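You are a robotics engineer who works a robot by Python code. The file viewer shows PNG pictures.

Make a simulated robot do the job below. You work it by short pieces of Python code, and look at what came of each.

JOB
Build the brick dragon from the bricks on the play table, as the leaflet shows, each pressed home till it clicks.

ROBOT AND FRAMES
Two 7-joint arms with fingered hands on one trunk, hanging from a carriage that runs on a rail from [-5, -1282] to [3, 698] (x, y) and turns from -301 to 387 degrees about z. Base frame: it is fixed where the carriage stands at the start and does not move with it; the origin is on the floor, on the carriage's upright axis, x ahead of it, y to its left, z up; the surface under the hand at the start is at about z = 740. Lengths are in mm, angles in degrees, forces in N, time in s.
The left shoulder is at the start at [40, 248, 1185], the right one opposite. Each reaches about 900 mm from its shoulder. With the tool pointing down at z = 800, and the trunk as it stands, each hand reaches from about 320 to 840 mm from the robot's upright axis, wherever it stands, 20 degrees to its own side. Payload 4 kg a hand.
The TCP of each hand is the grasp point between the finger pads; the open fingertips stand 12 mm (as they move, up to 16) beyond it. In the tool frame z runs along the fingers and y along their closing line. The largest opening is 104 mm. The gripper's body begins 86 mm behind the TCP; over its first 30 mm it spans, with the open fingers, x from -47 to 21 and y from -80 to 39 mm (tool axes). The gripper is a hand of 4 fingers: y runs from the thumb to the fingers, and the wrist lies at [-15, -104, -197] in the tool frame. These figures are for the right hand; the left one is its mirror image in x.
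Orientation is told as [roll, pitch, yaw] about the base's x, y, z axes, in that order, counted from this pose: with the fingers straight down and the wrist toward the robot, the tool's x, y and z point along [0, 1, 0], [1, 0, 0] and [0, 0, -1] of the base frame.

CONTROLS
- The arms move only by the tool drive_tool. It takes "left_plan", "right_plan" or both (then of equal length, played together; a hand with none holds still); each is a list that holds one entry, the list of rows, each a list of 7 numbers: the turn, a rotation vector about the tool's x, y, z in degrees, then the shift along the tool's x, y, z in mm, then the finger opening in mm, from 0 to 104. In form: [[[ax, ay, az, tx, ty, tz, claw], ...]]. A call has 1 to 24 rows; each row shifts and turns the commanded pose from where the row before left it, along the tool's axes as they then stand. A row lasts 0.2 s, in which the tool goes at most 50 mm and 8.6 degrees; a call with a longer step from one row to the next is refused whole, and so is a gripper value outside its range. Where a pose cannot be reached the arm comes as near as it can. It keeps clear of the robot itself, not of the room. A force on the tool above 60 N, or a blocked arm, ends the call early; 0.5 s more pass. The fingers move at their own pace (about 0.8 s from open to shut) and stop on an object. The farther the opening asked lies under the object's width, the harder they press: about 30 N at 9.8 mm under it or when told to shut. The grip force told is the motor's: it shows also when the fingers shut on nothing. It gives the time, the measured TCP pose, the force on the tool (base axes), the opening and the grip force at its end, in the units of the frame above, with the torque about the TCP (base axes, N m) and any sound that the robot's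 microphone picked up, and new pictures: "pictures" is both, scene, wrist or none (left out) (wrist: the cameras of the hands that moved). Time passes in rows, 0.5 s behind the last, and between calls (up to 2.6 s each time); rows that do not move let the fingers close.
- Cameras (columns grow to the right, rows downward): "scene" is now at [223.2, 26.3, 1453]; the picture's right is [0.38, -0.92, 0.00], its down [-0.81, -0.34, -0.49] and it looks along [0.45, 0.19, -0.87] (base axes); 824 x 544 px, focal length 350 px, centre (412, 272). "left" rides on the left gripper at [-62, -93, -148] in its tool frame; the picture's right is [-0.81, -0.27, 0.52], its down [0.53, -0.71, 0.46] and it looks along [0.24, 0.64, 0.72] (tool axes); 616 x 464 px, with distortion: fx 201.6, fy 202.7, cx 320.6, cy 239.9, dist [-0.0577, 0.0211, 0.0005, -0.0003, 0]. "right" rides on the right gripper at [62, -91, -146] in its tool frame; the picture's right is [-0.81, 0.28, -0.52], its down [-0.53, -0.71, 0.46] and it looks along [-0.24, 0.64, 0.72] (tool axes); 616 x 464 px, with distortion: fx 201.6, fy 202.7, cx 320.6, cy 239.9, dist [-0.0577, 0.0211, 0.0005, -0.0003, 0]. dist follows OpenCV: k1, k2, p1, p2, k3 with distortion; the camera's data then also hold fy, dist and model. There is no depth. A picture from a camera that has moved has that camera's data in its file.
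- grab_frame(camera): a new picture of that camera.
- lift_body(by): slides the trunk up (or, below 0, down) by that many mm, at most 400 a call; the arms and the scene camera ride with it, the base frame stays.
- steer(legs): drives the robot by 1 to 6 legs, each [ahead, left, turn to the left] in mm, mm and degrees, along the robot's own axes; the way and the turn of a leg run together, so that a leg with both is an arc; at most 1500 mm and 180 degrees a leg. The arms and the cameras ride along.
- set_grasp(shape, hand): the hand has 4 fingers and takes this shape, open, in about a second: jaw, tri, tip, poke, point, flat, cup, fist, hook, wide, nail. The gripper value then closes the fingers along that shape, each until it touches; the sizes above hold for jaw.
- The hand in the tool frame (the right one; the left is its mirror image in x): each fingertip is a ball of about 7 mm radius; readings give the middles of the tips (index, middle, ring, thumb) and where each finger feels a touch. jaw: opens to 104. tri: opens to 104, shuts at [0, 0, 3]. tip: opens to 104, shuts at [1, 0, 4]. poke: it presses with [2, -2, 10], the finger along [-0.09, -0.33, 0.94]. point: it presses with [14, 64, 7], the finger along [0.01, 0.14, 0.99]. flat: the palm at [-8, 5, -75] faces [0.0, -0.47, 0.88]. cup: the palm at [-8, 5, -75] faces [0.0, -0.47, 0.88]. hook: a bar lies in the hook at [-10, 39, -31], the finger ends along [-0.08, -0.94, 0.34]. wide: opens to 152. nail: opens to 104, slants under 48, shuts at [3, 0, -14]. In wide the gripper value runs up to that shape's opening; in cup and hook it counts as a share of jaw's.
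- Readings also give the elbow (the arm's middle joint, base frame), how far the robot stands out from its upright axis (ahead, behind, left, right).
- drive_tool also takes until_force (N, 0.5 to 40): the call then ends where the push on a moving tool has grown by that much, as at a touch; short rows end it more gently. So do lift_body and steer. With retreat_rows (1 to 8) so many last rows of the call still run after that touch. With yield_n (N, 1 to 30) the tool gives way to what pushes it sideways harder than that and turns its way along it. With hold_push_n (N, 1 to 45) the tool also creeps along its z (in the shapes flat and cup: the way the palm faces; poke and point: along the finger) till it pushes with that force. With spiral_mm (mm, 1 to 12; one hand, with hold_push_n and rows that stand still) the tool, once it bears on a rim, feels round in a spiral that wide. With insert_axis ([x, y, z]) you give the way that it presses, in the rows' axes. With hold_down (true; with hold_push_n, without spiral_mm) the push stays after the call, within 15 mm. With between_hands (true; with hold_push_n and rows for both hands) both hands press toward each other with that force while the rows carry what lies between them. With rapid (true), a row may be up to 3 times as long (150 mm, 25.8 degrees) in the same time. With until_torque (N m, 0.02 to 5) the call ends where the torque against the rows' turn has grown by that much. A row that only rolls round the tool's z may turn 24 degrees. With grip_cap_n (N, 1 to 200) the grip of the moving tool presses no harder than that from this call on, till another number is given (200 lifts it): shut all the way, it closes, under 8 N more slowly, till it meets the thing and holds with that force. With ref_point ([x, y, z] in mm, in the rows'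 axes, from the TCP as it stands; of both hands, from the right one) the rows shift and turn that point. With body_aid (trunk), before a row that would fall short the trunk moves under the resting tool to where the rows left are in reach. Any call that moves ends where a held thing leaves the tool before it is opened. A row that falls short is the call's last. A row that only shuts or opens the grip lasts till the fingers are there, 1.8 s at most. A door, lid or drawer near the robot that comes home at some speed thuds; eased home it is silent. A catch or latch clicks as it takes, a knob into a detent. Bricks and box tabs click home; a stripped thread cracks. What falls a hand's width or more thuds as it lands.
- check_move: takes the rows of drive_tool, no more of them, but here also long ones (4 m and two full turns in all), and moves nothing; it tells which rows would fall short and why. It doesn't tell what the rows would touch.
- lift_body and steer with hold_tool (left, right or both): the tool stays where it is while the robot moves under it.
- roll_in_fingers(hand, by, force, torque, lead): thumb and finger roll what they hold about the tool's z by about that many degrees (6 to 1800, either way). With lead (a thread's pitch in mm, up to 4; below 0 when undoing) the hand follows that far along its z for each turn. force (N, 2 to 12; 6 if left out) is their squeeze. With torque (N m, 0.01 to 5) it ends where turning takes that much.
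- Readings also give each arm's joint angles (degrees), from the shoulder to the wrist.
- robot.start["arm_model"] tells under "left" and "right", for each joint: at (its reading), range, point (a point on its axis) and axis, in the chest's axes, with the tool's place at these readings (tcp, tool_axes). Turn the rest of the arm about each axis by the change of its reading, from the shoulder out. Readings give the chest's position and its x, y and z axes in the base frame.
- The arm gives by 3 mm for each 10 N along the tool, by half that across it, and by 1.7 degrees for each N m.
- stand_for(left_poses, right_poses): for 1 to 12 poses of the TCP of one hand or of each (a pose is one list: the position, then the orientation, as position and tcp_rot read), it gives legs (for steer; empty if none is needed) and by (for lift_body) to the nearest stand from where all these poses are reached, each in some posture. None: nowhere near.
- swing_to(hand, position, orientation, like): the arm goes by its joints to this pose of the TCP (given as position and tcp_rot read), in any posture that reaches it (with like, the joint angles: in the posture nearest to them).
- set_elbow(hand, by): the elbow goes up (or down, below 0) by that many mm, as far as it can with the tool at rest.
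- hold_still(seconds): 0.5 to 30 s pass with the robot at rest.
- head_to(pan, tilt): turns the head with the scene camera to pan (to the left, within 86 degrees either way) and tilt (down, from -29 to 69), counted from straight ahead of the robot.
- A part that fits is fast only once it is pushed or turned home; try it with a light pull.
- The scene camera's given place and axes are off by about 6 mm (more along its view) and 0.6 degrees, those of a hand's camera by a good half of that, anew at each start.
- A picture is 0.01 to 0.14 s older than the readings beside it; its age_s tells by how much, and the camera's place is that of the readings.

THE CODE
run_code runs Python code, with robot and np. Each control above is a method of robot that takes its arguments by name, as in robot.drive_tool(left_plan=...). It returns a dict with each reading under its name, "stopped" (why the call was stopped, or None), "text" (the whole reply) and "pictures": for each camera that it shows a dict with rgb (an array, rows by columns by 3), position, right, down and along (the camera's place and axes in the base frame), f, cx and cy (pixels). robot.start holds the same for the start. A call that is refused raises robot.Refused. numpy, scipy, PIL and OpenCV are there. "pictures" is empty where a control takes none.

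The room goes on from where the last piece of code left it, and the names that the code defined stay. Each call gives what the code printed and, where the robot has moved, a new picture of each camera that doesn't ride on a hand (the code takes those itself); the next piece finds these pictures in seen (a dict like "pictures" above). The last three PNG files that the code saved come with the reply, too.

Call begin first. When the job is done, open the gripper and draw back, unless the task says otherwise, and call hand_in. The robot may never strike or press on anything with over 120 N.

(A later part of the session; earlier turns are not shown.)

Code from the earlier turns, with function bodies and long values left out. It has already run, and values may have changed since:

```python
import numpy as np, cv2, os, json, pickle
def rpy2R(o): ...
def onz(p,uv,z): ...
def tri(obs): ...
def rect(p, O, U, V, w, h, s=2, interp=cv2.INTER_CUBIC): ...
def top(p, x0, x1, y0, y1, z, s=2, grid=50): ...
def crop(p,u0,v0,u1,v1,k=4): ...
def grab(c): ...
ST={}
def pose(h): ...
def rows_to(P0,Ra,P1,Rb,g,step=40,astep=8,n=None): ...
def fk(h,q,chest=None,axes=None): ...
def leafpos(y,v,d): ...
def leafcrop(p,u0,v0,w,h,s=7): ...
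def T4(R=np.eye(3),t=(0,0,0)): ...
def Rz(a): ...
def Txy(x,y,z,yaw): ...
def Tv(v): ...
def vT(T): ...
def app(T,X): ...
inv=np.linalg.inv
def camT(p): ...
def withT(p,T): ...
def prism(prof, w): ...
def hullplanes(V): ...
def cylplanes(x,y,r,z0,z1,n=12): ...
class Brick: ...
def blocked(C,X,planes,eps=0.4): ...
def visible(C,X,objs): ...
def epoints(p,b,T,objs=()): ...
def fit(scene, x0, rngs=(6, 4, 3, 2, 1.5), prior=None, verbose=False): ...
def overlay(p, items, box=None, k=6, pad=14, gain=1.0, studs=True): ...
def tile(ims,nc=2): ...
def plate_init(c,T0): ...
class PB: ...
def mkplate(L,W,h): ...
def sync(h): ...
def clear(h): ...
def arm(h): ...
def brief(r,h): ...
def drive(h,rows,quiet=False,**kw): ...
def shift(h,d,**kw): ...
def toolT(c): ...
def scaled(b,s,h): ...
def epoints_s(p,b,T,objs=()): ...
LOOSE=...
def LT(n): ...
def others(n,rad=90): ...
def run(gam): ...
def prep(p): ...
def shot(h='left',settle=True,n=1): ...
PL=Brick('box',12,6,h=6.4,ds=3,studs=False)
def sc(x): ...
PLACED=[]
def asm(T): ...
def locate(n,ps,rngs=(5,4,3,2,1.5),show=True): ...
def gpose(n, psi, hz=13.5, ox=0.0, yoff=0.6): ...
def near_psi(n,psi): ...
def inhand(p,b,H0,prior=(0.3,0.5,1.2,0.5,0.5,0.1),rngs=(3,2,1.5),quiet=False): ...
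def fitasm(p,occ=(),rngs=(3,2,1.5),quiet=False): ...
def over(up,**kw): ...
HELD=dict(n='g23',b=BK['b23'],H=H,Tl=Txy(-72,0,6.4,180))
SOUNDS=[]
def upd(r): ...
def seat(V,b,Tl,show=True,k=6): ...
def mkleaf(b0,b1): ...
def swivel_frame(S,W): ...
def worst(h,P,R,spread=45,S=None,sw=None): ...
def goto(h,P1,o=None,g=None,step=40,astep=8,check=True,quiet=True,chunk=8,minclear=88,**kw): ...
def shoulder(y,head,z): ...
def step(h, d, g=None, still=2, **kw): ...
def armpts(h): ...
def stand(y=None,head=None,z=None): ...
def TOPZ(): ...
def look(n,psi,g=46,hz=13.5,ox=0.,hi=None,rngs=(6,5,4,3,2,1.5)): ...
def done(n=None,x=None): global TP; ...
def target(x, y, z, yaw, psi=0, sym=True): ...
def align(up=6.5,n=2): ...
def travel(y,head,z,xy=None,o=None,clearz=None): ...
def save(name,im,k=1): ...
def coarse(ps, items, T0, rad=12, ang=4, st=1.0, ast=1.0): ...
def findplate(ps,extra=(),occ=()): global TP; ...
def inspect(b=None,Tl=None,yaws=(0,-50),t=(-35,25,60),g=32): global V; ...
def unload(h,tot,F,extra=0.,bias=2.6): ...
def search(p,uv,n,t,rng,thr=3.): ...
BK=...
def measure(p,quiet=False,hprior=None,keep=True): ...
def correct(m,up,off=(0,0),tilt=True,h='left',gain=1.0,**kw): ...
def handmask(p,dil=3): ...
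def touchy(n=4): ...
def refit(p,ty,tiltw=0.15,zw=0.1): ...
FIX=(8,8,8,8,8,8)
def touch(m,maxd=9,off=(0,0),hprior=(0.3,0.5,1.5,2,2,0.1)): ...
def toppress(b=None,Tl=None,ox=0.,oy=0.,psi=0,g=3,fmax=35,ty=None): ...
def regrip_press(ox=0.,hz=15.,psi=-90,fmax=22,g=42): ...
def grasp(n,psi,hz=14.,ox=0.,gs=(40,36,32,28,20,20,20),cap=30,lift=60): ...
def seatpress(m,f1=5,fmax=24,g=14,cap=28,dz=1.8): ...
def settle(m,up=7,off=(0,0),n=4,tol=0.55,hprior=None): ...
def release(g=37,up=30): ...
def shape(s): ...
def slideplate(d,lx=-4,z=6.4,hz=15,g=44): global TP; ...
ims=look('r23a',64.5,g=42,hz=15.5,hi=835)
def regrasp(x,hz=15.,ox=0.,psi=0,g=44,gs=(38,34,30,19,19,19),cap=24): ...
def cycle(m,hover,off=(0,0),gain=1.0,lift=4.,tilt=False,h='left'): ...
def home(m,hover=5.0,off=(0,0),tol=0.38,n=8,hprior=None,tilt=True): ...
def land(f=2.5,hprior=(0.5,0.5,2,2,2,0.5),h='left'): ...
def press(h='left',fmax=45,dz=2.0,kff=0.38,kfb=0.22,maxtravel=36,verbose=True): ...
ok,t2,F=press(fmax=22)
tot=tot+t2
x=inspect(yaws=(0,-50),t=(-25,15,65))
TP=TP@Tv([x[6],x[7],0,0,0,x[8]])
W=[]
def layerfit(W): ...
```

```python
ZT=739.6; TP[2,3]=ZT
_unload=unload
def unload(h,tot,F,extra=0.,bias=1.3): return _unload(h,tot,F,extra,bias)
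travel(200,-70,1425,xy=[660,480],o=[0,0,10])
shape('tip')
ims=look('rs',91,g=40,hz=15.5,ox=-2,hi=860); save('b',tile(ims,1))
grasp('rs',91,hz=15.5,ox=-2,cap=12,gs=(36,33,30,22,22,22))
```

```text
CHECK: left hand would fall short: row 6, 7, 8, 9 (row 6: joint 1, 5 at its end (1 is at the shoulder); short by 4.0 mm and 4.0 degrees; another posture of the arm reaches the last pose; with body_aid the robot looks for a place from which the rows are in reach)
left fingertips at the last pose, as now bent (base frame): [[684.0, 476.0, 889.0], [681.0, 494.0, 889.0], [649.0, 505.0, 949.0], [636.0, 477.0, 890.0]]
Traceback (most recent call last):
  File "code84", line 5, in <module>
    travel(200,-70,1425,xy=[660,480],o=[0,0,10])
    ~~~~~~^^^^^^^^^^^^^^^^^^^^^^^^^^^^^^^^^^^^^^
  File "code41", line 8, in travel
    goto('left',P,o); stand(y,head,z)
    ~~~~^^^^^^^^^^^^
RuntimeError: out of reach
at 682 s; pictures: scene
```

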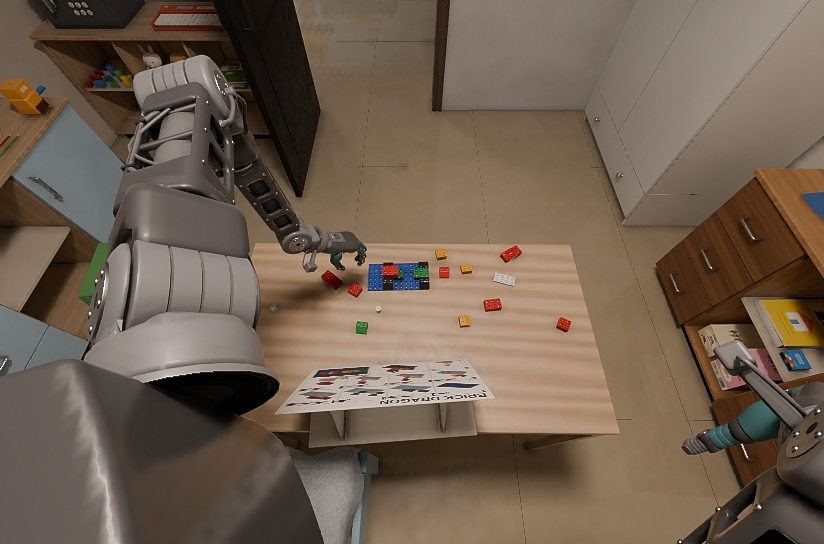

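```python
arm('left'); print(ST['left_position'])
goto('left',[660,480,930]); arm('left')
QN=[-29.0,31.6,11.1,88.3,-4.2,-52.4,82.4]
def swing(P,o,like=QN):
    r=upd(robot.swing_to(hand='left',position=[float(v) for v in P],orientation=[float(v) for v in o],like=like)); sync('left'); print(r['stopped']); arm('left')
swing([670,460,930],[0,0,0])
```

```text
q [-44.5, 91.1, -39.7, 90.1, 101.5, 31.1, -0.6] elbow [ 558.  639. 1416.] leaflet 290 span 521
[640.6, 517.5, 869.1]
  q [-38.9, 103.4, -45.7, 97.6, 107.4, 31.7, 2.5] elbow [ 568.  596. 1475.] leaflet 332 span 492
None
  q [-41.7, 30.3, 27.8, 107.0, 6.2, -60.3, 68.9] elbow [ 360.  747. 1222.] leaflet 283 span 452
at 686 s; pictures: scene
```

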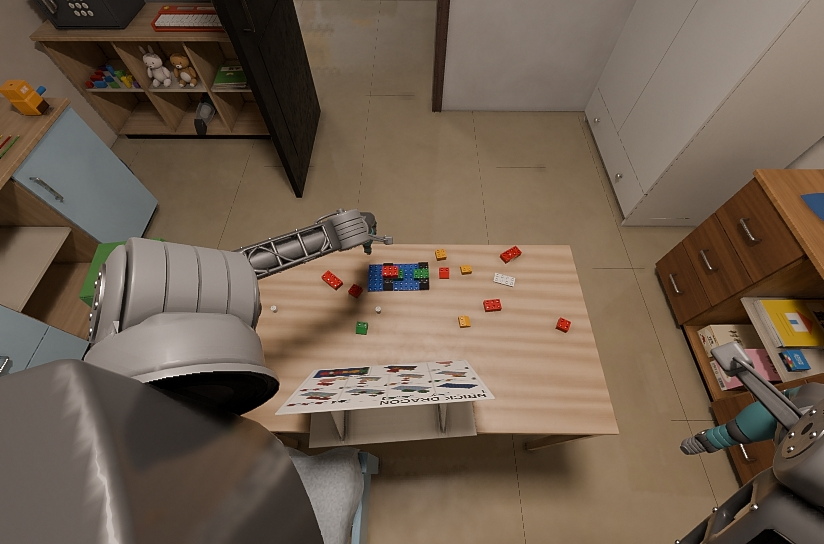

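```python
travel(190,-70,1425)
shape('tip')
ims=look('rs',91,g=40,hz=15.5,ox=-2,hi=860); save('b',tile(ims,1))
grasp('rs',91,hz=15.5,ox=-2,cap=12,gs=(36,33,30,22,22,22))
```

```text
stand [0.7, 187.2, -69.8] 1426.5 leaflet 237
  q [-9.1, 14.2, 39.3, 77.7, -15.2, -98.9, 119.8] elbow [ 330.  289. 1116.] leaflet 142 span 565
locate rs [681.1 243.  180.1] moved [-1.5 -0.3 -1.1] {'n': 115, 'med': 0.12, 'inl': 0.99, 'sd': array([0.1 , 0.13, 0.47])}
locate rs [681.8 242.4 179.9] moved [ 0.6 -0.7 -0.2] {'n': 83, 'med': 0.17, 'inl': 0.83, 'sd': array([0.11, 0.27, 0.63])}
locate rs [681.3 242.7 180.2] moved [-0.5  0.3  0.3] {'n': 64, 'med': 0.12, 'inl': 0.72, 'sd': array([0.13, 0.27, 0.76])}
  before closing, off [-1.52  1.92 -0.8 ]
locate rs [682.  242.4 180.6] moved [ 0.7 -0.2  0.4] {'n': 67, 'med': 0.2, 'inl': 0.73, 'sd': array([0.13, 0.27, 0.76])}
  before closing, off [-0.04  0.37  0.79]
locate rs [681.8 241.7 181.3] moved [-0.1 -0.7  0.8] {'n': 59, 'med': 0.19, 'inl': 0.78, 'sd': array([0.12, 0.41, 0.72])}
  in hand [ 2.27  0.37 18.31] w 28.2 gf 11.8 [[0.1, 17.0, 4.3], None, None, [-0.3, -14.6, 3.1]]
refit [ 2.77  1.18 19.1 ] [ 0.47 -0.82 -0.8   0.24 -0.98 -0.84] 0.12 0.97
  tips [  0.4  22.6   4.4   0.3 -20.6   3.6]
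at 706 s; pictures: scene, b.png, a.png
```

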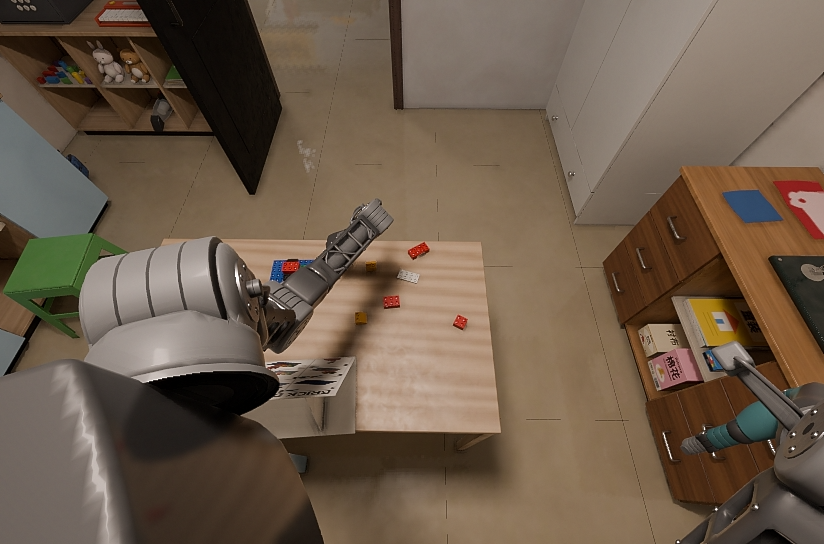

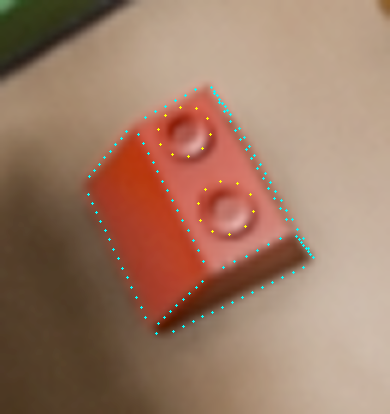

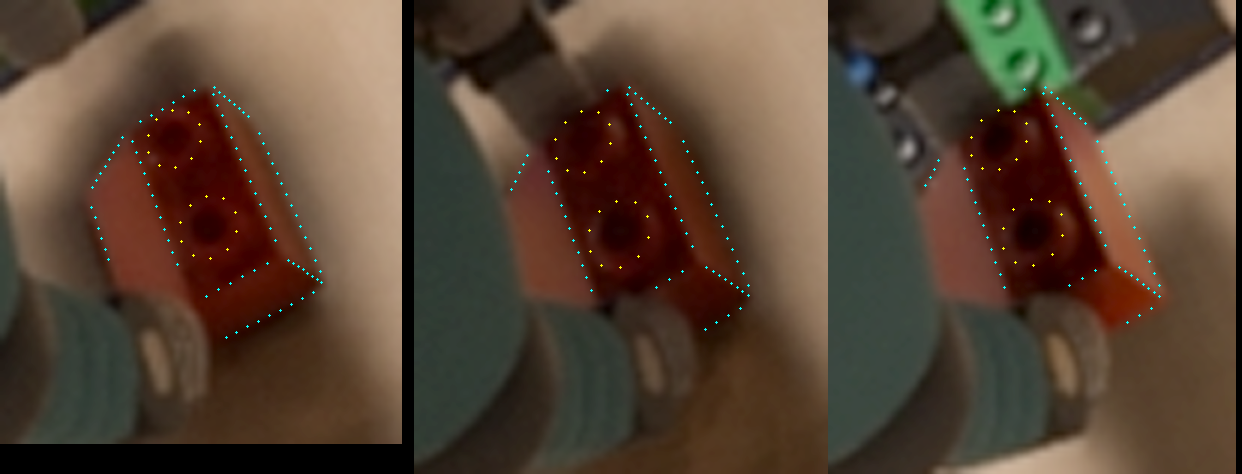

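```python
def putdown(x,y,th,g=44):
    T=Txy(x,y,ZT,th)@inv(HELD['H'])
    goto('left',T[:3,3]+[0,0,55],T[:3,:3]);goto('left',T[:3,3]+[0,0,6],T[:3,:3],step=12)
    r=shift('left',[0,0,-10],step=1,until_force=2,check=False);print('  down at',np.array(r['left_position'])-T[:3,3])
    release(g=g,up=45);LOOSE[HELD['n']]=[HELD['was'][0],x,y,th]
putdown(618,200,92)
travel(0,-72,1410,xy=[700,200],o=[0,0,20]); shape('tri')
ims=look('arch',33,g=46,hz=15.5); save('b',tile(ims,1))
```

```text
elbow raised, worst was 84
left P [619.5, 199.0, 757.2] o [-1.2, -0.4, 1.1] F [-0.7, 0.9, 1.4] M [-0.01, 0.01, -0.02] w 28.6 gf 11.9 stop stopped in row 10 (left hand): the force on the tool changed by as much as was asked; the commanded pose now lies on the row's line, as far along as the tool got
    | left_touch: [[-0.8, 16.6, 4.3], -, -, [0.5, -15.0, 2.2]]
    | stopped in row 10 (left hand): the force on the tool changed by as much as was asked; the commanded pose now lies on the row's line, as far along as the tool got
  down at [ 2.76  1.38 -1.55]
  open: F [-0.3, 0.5, 0.1] None
stand [-0.5, -0.9, -71.8] 1410.5 leaflet 331
  q [-42.0, 55.3, 7.6, 82.6, 19.5, -60.2, 116.9] elbow [ 473.  218. 1257.] leaflet 326 span 549
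locate arch [751.1  20.7 126.7] moved [-2.8 -3.6  3.9] {'n': 108, 'med': 0.54, 'inl': 0.56, 'sd': array([0.18, 0.17, 0.46])}
at 728 s; pictures: scene, b.png
```

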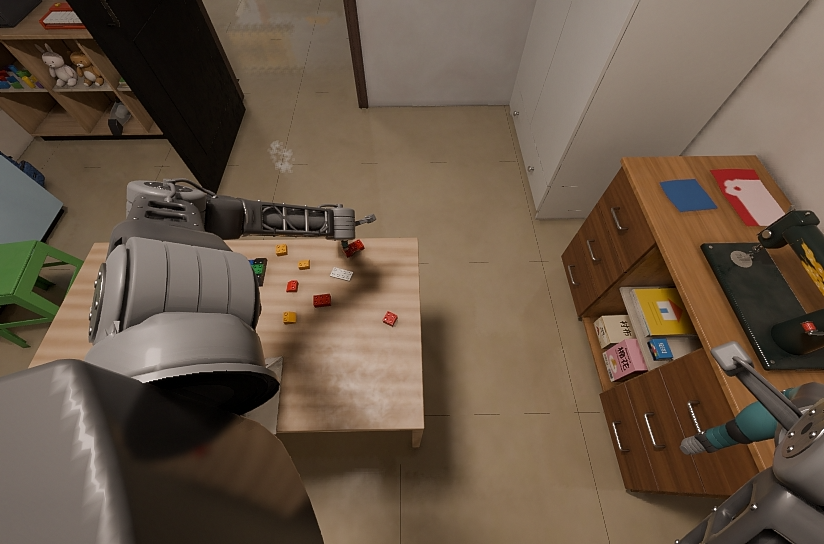

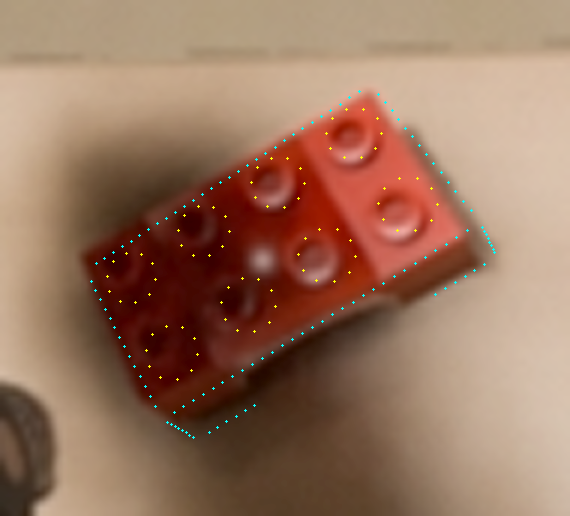

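```python
def relocate(n,ps,rad=8,ang=8):
    b=BK[LOOSE[n][0]];o=others(n)
    T=coarse(ps,lambda T:[(b,T,o)],LT(n),rad=rad,ang=ang,st=0.7,ast=1.5);v=vT(T);LOOSE[n][1:]=[v[0],v[1],v[5]]
    return locate(n,ps,rngs=(2,1.5,1.5))
A=shot(); P,R=gpose('arch',near_psi('arch',33),15.5); goto('left',P+R@[15,-35,-50],R); B=shot()
ims=relocate('arch',[A,B]); save('b',tile([cv2.resize(i,None,fx=1.4,fy=1.4) for i in ims]))
```

```text
locate arch [750.5  20.8 128.3] moved [ 0.  -0.   0.6] {'n': 200, 'med': 0.6, 'inl': 0.49, 'sd': array([0.13, 0.14, 0.37])}
at 731 s; pictures: scene, b.png
```

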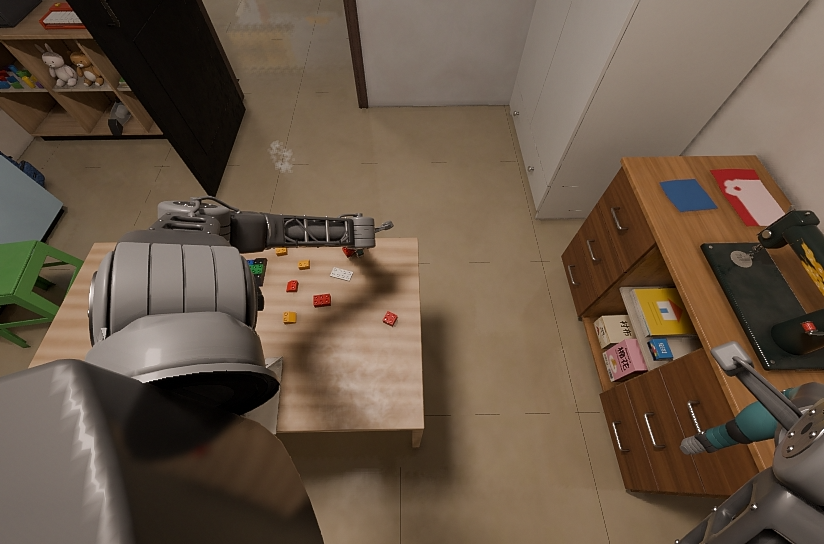

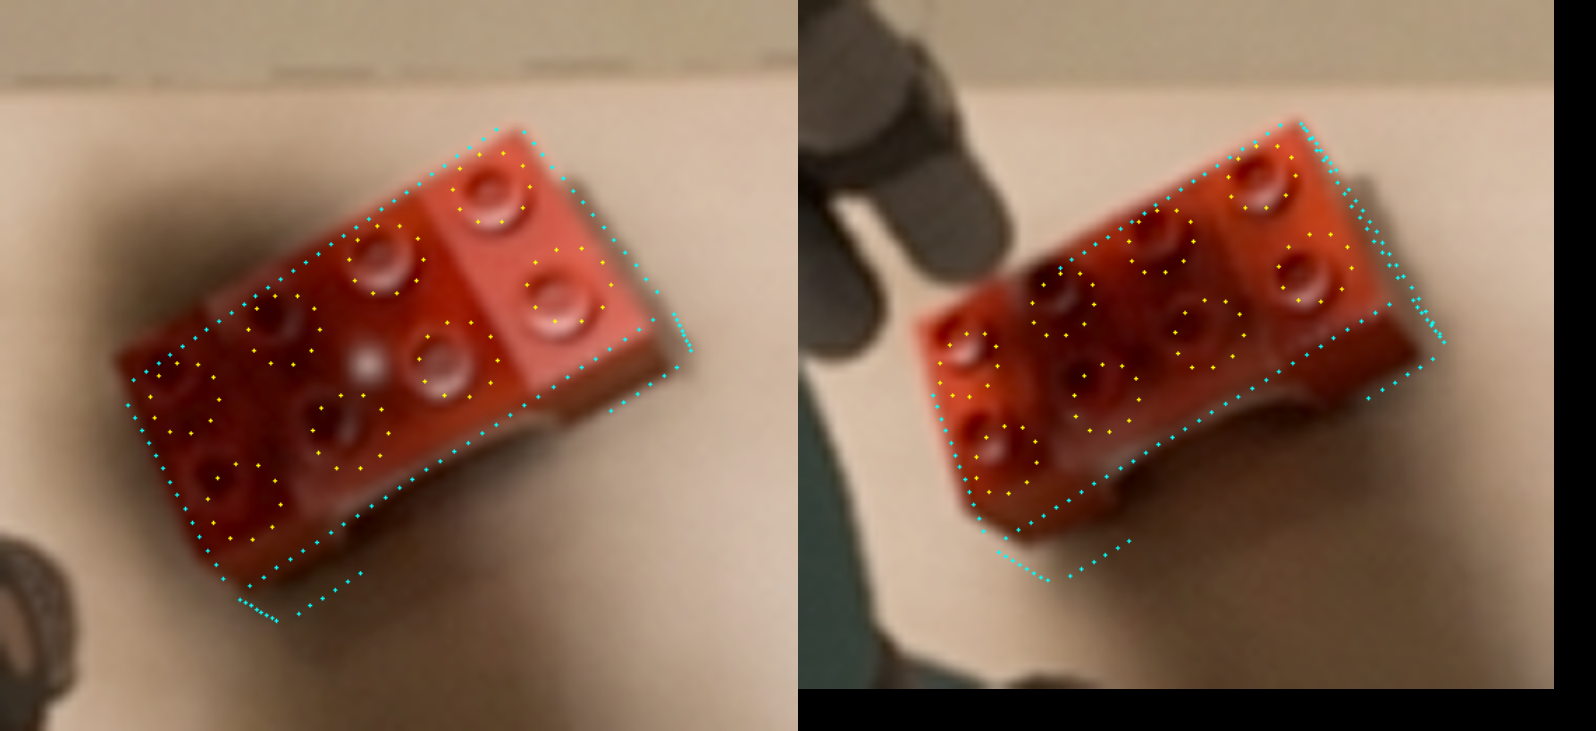

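```python
def multistart(n,ps,c=None,rad=(-2,0,2),angs=(-5,-2.5,0,2.5)):
    b=BK[LOOSE[n][0]];o=others(n);c=np.array(LOOSE[n][1:] if c is None else c,float);res=[]
    for a in angs:
        for dx in rad:
            for dy in rad:
                x,info=fit(lambda x:[(p,b,Txy(x[0],x[1],ZT,x[2]),o) for p in ps],c+[dx,dy,a],rngs=(2.5,1.5))
                res.append((info['inl']*info['n'],x,info['med']))
    res.sort(key=lambda r:-r[0]);print([(round(r[0]),r[1].round(1),r[2]) for r in res[:4]]);LOOSE[n][1:]=list(res[0][1])
    return locate(n,ps,rngs=(2,1.5))
ims=multistart('arch',[A,B],c=[753,22,124]); save('b',tile([cv2.resize(i,None,fx=1.4,fy=1.4) for i in ims]))
```

```text
[(162, array([751.8,  23.3, 121.9]), 0.34), (158, array([751.7,  23.2, 122.2]), 0.32), (156, array([751.8,  23.3, 122.3]), 0.33), (156, array([751.8,  23.2, 122.2]), 0.33)]
locate arch [751.7  23.2 122.2] moved [-0.1 -0.1  0.3] {'n': 205, 'med': 0.34, 'inl': 0.75, 'sd': array([0.11, 0.13, 0.3 ])}
at 731 s; pictures: b.png
```

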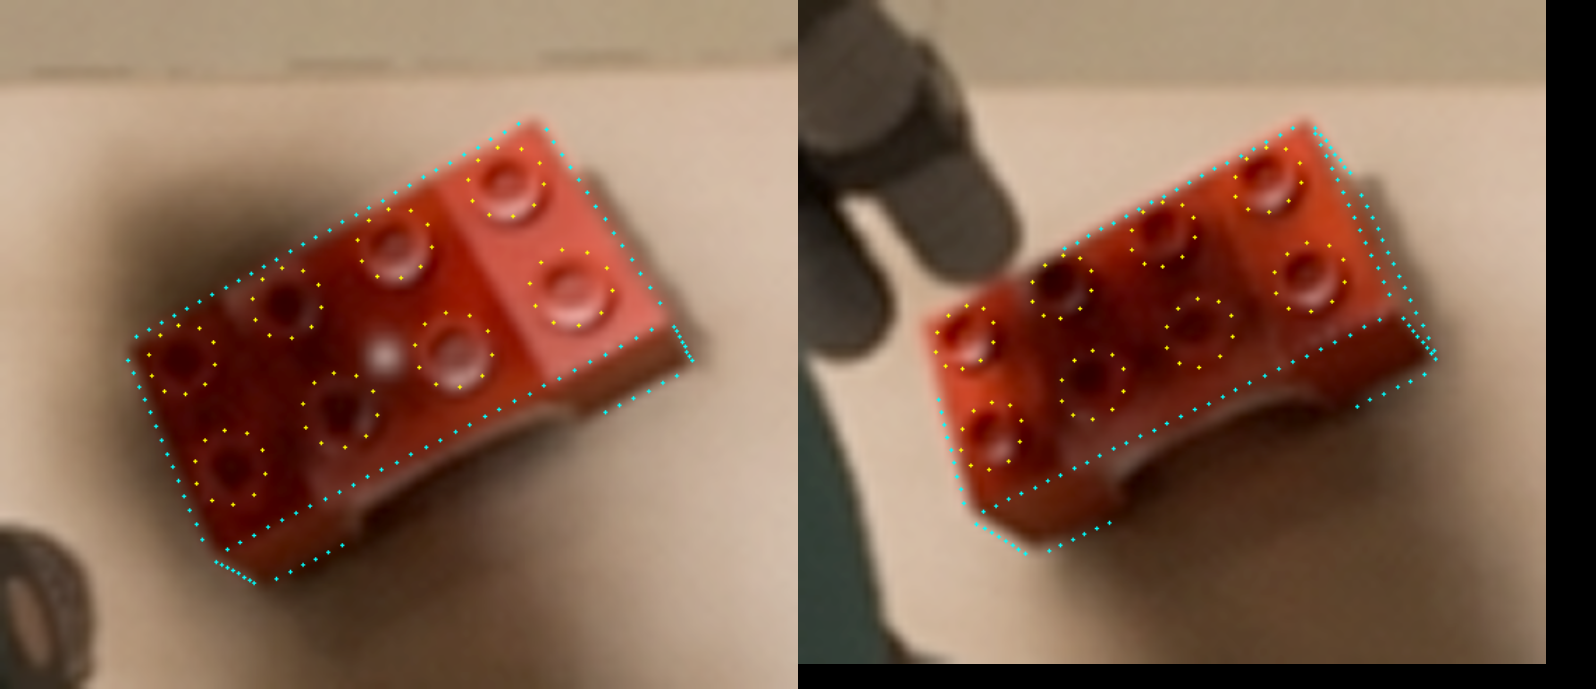

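```python
b=BK['arch']; k=~((abs(b.P[:,0])<17)&(b.P[:,2]>19)); b.P=b.P[k]; b.D=b.D[k]
grasp('arch',33,hz=15.3,gs=(40,36,32,28,19,19,19),cap=22)
travel(480,-70,1450,xy=[680,60],o=[0,0,5])
target(-32,0,25.6,0); over(45); arm('left')
p=shot(); findplate([p],occ=[(HELD['b'],p['T']@HELD['H'])])
m=measure(p); save('c',m['im'])
```

```text
locate arch [752.4  24.2 123. ] moved [0.6 0.9 0.9] {'n': 65, 'med': 0.23, 'inl': 0.8, 'sd': array([0.28, 0.24, 0.57])}
locate arch [751.2  23.6 122.7] moved [-1.2 -0.5 -0.3] {'n': 55, 'med': 0.35, 'inl': 0.64, 'sd': array([0.35, 0.28, 0.61])}
  before closing, off [2.   0.09 1.09]
locate arch [751.3  23.5 122.7] moved [ 0.1 -0.2  0. ] {'n': 58, 'med': 0.32, 'inl': 0.64, 'sd': array([0.35, 0.27, 0.63])}
  before closing, off [1.04 0.25 0.96]
locate arch [751.2  23.8 122.4] moved [-0.1  0.3 -0.3] {'n': 59, 'med': 0.28, 'inl': 0.66, 'sd': array([0.35, 0.26, 0.61])}
  in hand [-0.07  1.85 17.89] w 28.3 gf 22.0 [[-7.6, 16.9, 3.8], [8.7, 16.6, 3.1], None, [-0.1, -14.3, 2.1]]
refit [-0.28  1.24 18.  ] [-0.21  0.61 -0.11  0.36  0.08 -0.02] 0.08 0.94
  tips [ -8.3  21.5   4.7  -0.1 -18.2   2.1]
stand [-0.7, 467.3, -71.4] 1451.4 leaflet 327
hand at seat [ 0.06 -0.35  2.25]
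  q [-21.0, 36.8, 2.2, 82.1, -3.2, -55.9, 89.0] elbow [ 414.  633. 1199.] leaflet 272 span 551
plate moved [-0.4   1.16 -0.06] now [669.68 388.33  91.81] 0.25 0.81
in hand change [-0.09 -0.28 -0.12 -0.05 -0.11  1.13] 57 0.13 0.88
plate [-0.12  0.13  0.52  0.05  0.02 -0.02] 488 0.21 0.81 [0.1  0.1  0.21 0.1  0.09 0.07]
brick from its seat (own axes) [-2.   -2.2  44.96 -0.35  0.02  1.33] tips x [-7.7 -1. ]
at 750 s; pictures: scene, a.png, c.png
```

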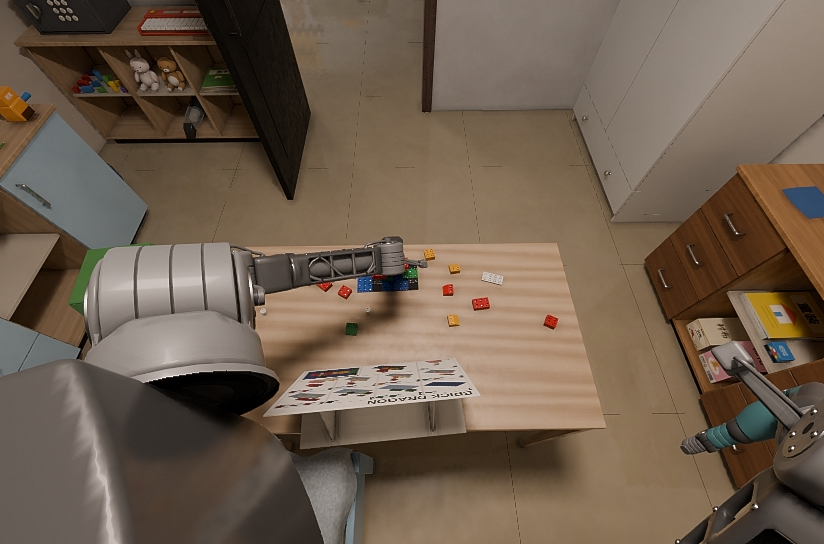

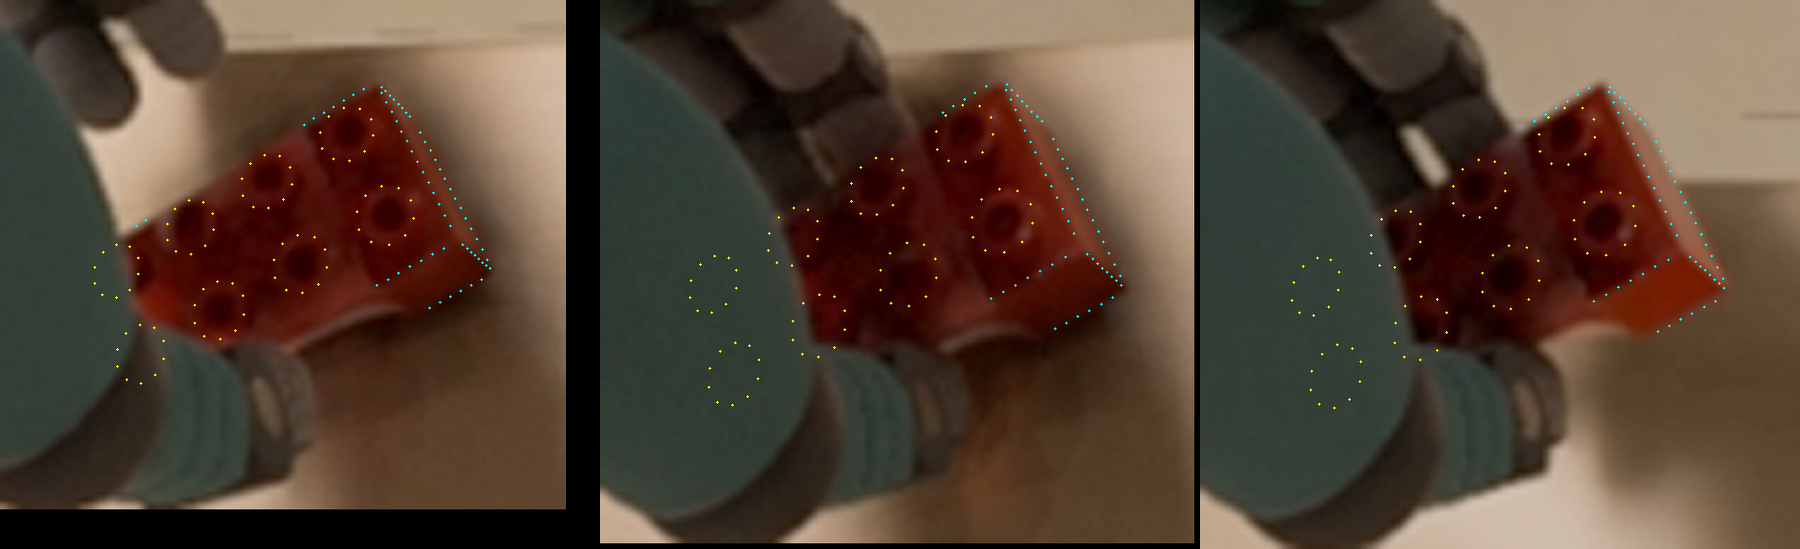

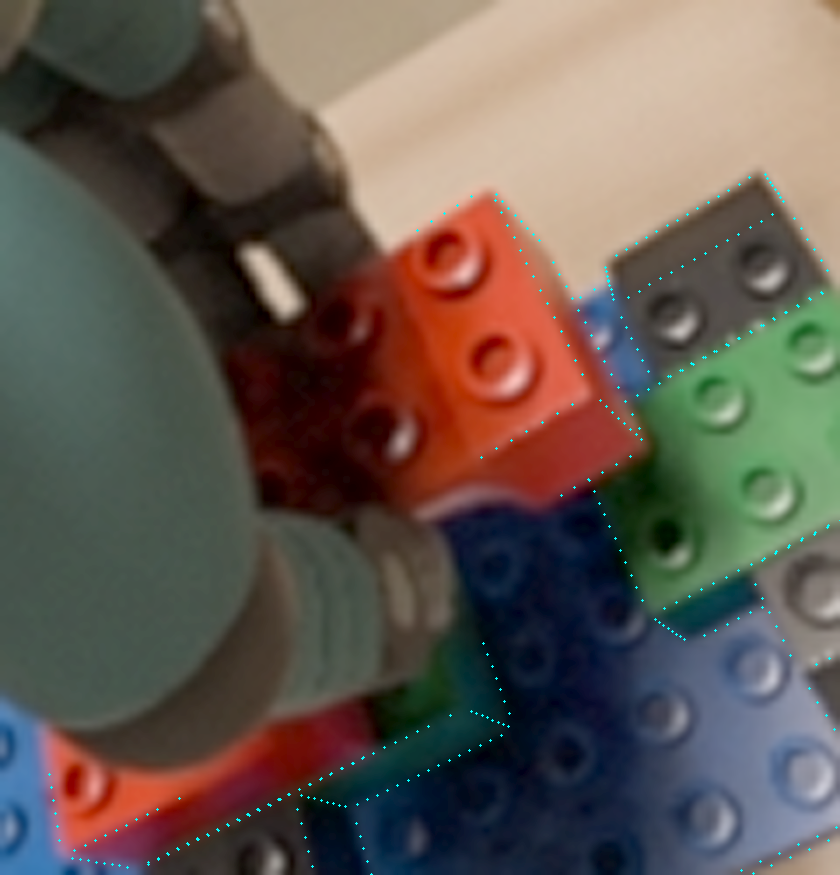

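```python
def po(x,y=0): return tuple((HELD['Tl'][:3,:3].T@np.array([x,y,0]))[:2])
Hs=[vT(inv(HELD['H'])@m['H'])]
correct(m,27,off=po(-2.2),gain=0.75,step=10); m=measure(shot(n=2)); Hs.append(vT(inv(HELD['H'])@m['H']))
correct(m,9,off=po(-2.2),gain=0.7,step=6,until_force=3,tilt=False); m=measure(shot(n=2)); Hs.append(vT(inv(HELD['H'])@m['H']))
HELD['H']=HELD['H']@Tv(np.median(Hs,0))
m=measure(m['p'],hprior=FIX,quiet=True); m=home(m,off=po(0.1),tol=0.42); save('a',m['im'])
m,tot,F=land()
```

```text
in hand change [ 0.46 -0.52 -0.06 -0.06 -0.01 -1.06] 57 0.1 0.89
plate [ 0.4  -0.68  0.63  0.04  0.01 -0.02] 478 0.22 0.83 [0.09 0.1  0.19 0.1  0.09 0.06]
brick from its seat (own axes) [-1.59 -0.02 26.34  0.2   0.01 -2.37] tips x [-8.5  1. ]
in hand change [ 0.25 -0.3  -0.1  -0.04 -0.05  0.09] 47 0.23 0.7
plate [ 0.82  0.03  0.4  -0.    0.04  0.08] 469 0.23 0.77 [0.09 0.09 0.17 0.1  0.08 0.06]
brick from its seat (own axes) [-1.59  0.43  9.07  0.23  0.01  0.88] tips x [-8.5 -0.2]
brick from its seat (own axes) [-1.59  0.43  9.06  0.22  0.01  0.87] tips x [-8.5 -0.2]
brick from its seat (own axes) [-0.1   0.12  5.15 -0.31 -0.02  0.4 ] tips x [-8.5 -0.2]
  landed after -3.2 [-1.7  0.9  4.4]
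in hand change [-0.14 -0.16 -0.07 -0.05 -0.    1.29] 48 0.24 0.67
plate [ 0.34 -0.12 -0.24  0.01  0.03 -0.07] 481 0.25 0.8 [0.09 0.09 0.16 0.1  0.08 0.06]
brick from its seat (own axes) [-0.87 -0.99  3.15 -0.39  0.05  1.73] tips x [-8.5 -0.5]
at 759 s; pictures: scene, a.png, b.png
```

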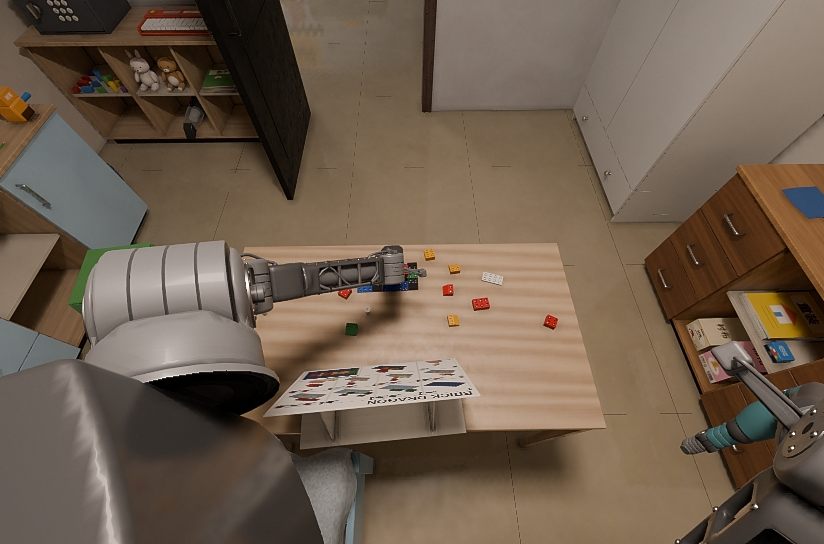

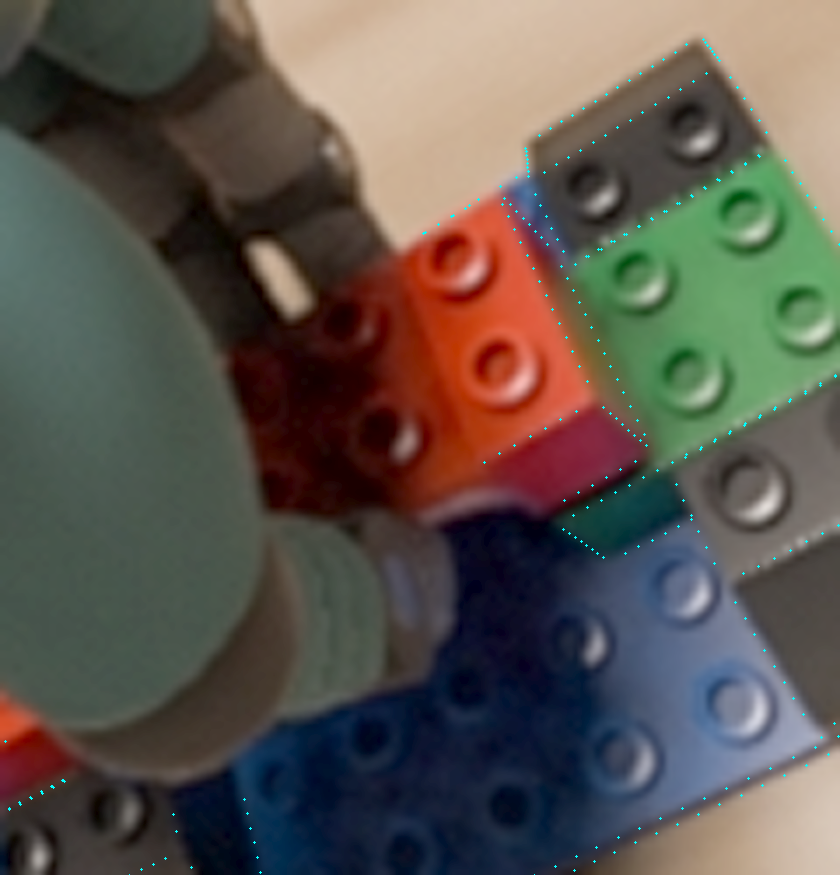

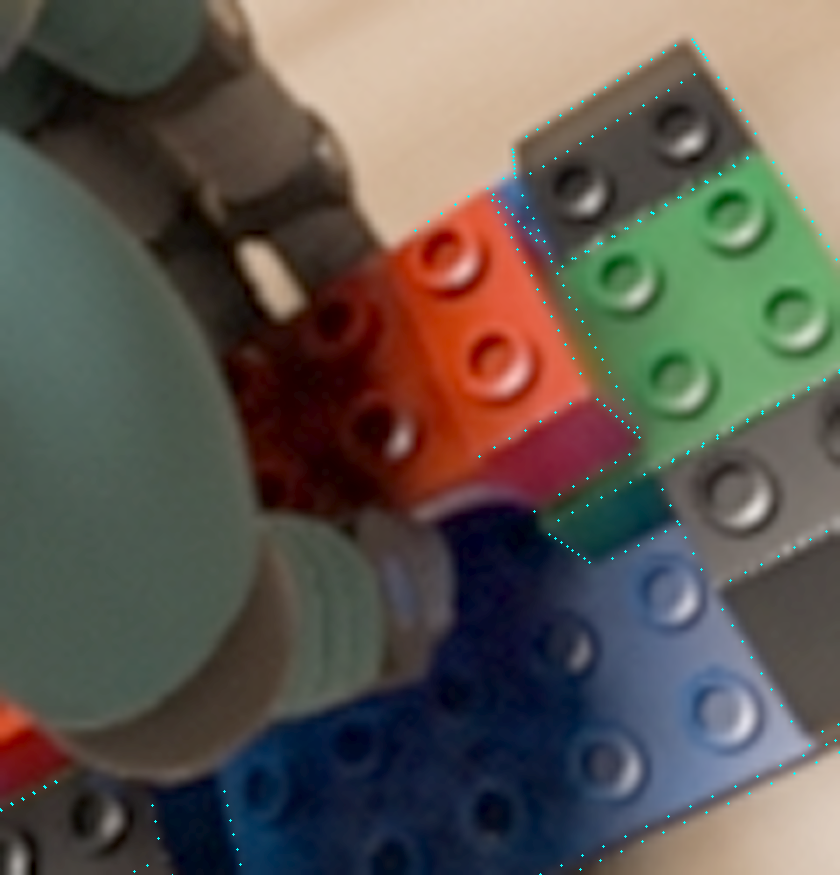

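```python
HPC=(0.6,0.6,2,2,2,0.8)
def nudge(m,tot,n=5,tol=0.4,off=(0,0),fz=3.5,h='left',hprior=HPC):
    F=np.array(ST['left_mean force'])
    for i in range(n):
        e=m['Tt'][:3,:3]@((m['e'][:3]-[off[0],off[1],0])*[1,1,0])
        if np.linalg.norm(e)<tol: break
        d=-0.7*e+[0,0,np.clip(0.3*(F[2]-fz),-0.6,0.6)];F,r=step(h,d);tot=tot+d
        m=measure(shot(),hprior=hprior,quiet=True);print('    F',F.round(1),'plate',vT(inv(TP)@m['Tp'])[[0,1,5]])
    save('b',m['im']);return m,tot,F
m,tot,F=nudge(m,tot)
```

```text
brick from its seat (own axes) [ 0.28 -0.55  2.95 -0.4   0.16  0.52] tips x [-8.5  0.1]
    F [ 0.1 -0.6  1.6] plate [0.75 0.66 0.37]
brick from its seat (own axes) [ 0.31 -0.51  2.91 -0.4   0.11  0.65] tips x [-8.5  0.1]
    F [0.1 0.6 1.2] plate [0.72 0.76 0.35]
brick from its seat (own axes) [ 0.32 -0.5   2.83 -0.45  0.08  0.56] tips x [-8.5  0.1]
    F [0.6 1.2 1.9] plate [ 0.21 -0.38  0.28]
brick from its seat (own axes) [ 0.26 -0.61  2.47 -0.46  0.14  0.54] tips x [-8.5  0.1]
    F [0.3 0.8 4.6] plate [ 0.24 -0.37  0.26]
brick from its seat (own axes) [ 0.24 -0.67  2.48 -0.46  0.15  0.48] tips x [-8.5  0.1]
    F [0.4 0.6 4.3] plate [ 0.25 -0.39  0.25]
at 765 s; pictures: scene, b.png
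```

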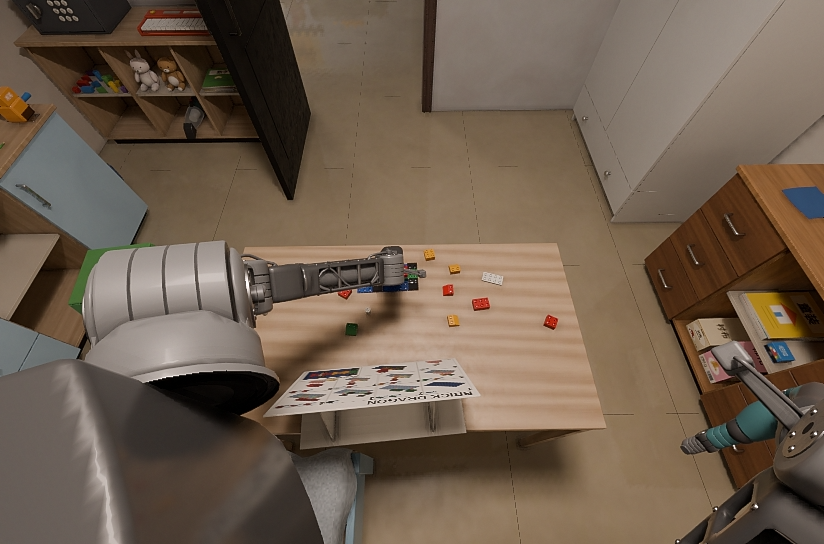

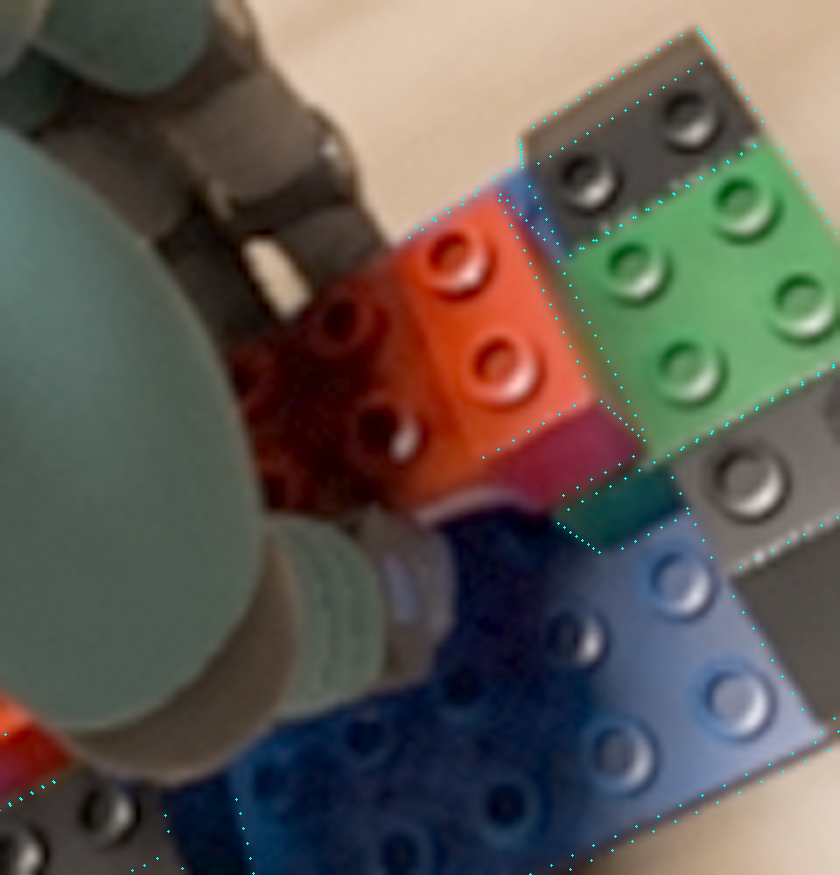

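```python
import types
names=[k for k,v in globals().items() if isinstance(v,types.FunctionType)]
drive('left',[[0,0,0,0,0,0,14]]*2,grip_cap_n=32,quiet=True)
ok,t2,F=press(fmax=24)
print(ok,t2,F,SOUNDS[-3:])
p=shot()
m2=measure(p,hprior=(0.6,0.6,2,2,2,0.8))
save('a.png',m2['im'])
```

```text
** SOUND 769.2 heard: click
  press 7/-1.2(-1,1) 8/-1.9(0,1) 11/-2.8(-0,1) 10/-4.6(0,1) 13/-4.2(-1,-0)
  CLICK cmd [ -3.7   2.2 -10. ] P [668.6, 358.1, 782.1] M [0.0, -0.01, -0.04] touch [[-7.5, 17.9, 3.5], [9.3, 19.3, 2.8], None, [0.0, -12.6, 1.8]]
True [ -3.67   2.25 -10.  ] [-0.66 -0.05 13.15] [(486.5, 'heard: click'), (663.6, 'heard: click'), (769.2, 'heard: click')]
in hand change [ 0.19 -1.52  0.06  0.06  0.14  0.49] 56 0.14 0.84
plate [1.33 0.5  0.68 0.01 0.   0.35] 430 0.2 0.84 [0.08 0.1  0.16 0.1  0.08 0.07]
brick from its seat (own axes) [ 0.44 -1.03 -2.14 -0.45  0.45  0.41] tips x [-8.3  0.8]
at 770 s; pictures: scene, a.png
```

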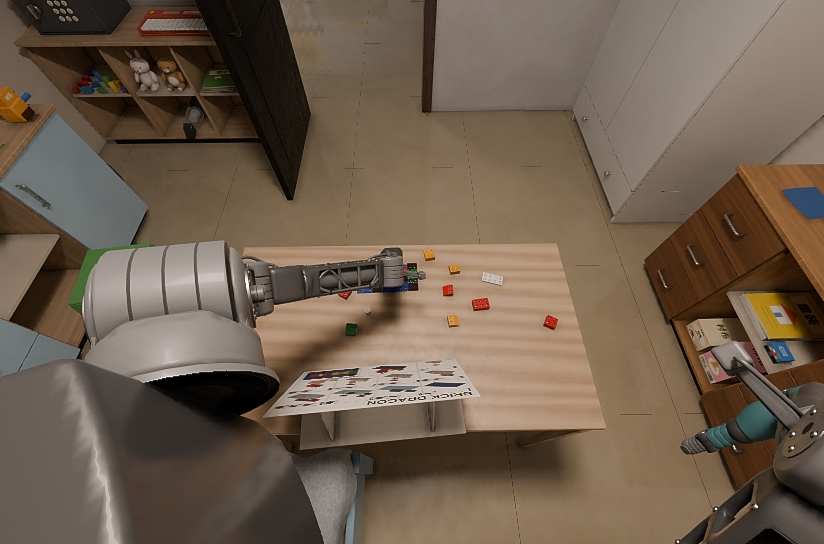

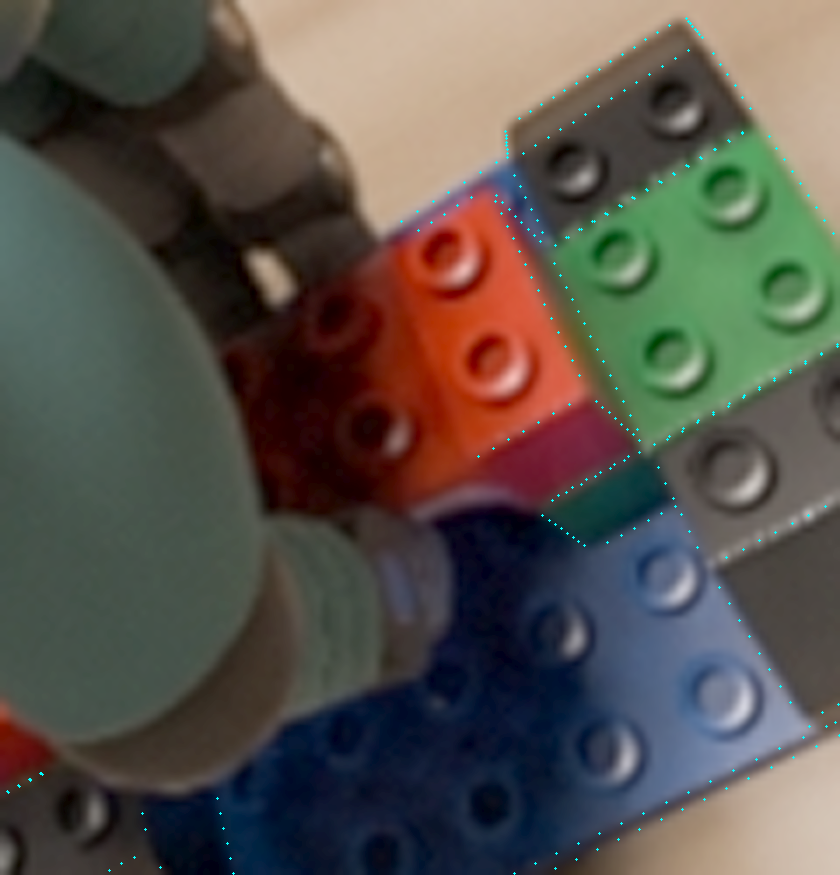

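```python
unload('left',tot+t2,F); release(); x=inspect(yaws=(0,-50),t=(-25,15,65)); print(np.round(x,2))
```

```text
unload 8(1,1) 3(1,-0) 1(-0,0) moved [ 0.4 -1.1  0.3]
  open: F [-0.3, -0.3, -0.4] None
plate moved [-0.37 -0.21  0.79] now [669.91 387.97  92.59] 0.31 0.74
seat [ 0.42  0.16 -0.16  0.56 -1.35  0.57] sd [0.34 0.49 0.72 0.84 0.95 0.49] plate [ 0.05 -0.12  0.04] 0.2 0.81
[ 0.42  0.16 -0.16  0.56 -1.35  0.57  0.05 -0.12  0.04 -0.42  0.16 -0.37 -0.01  0.04 -0.02  0.42 -0.16 -0.63  0.   -0.08  0.02]
at 778 s; pictures: scene, a.png
```

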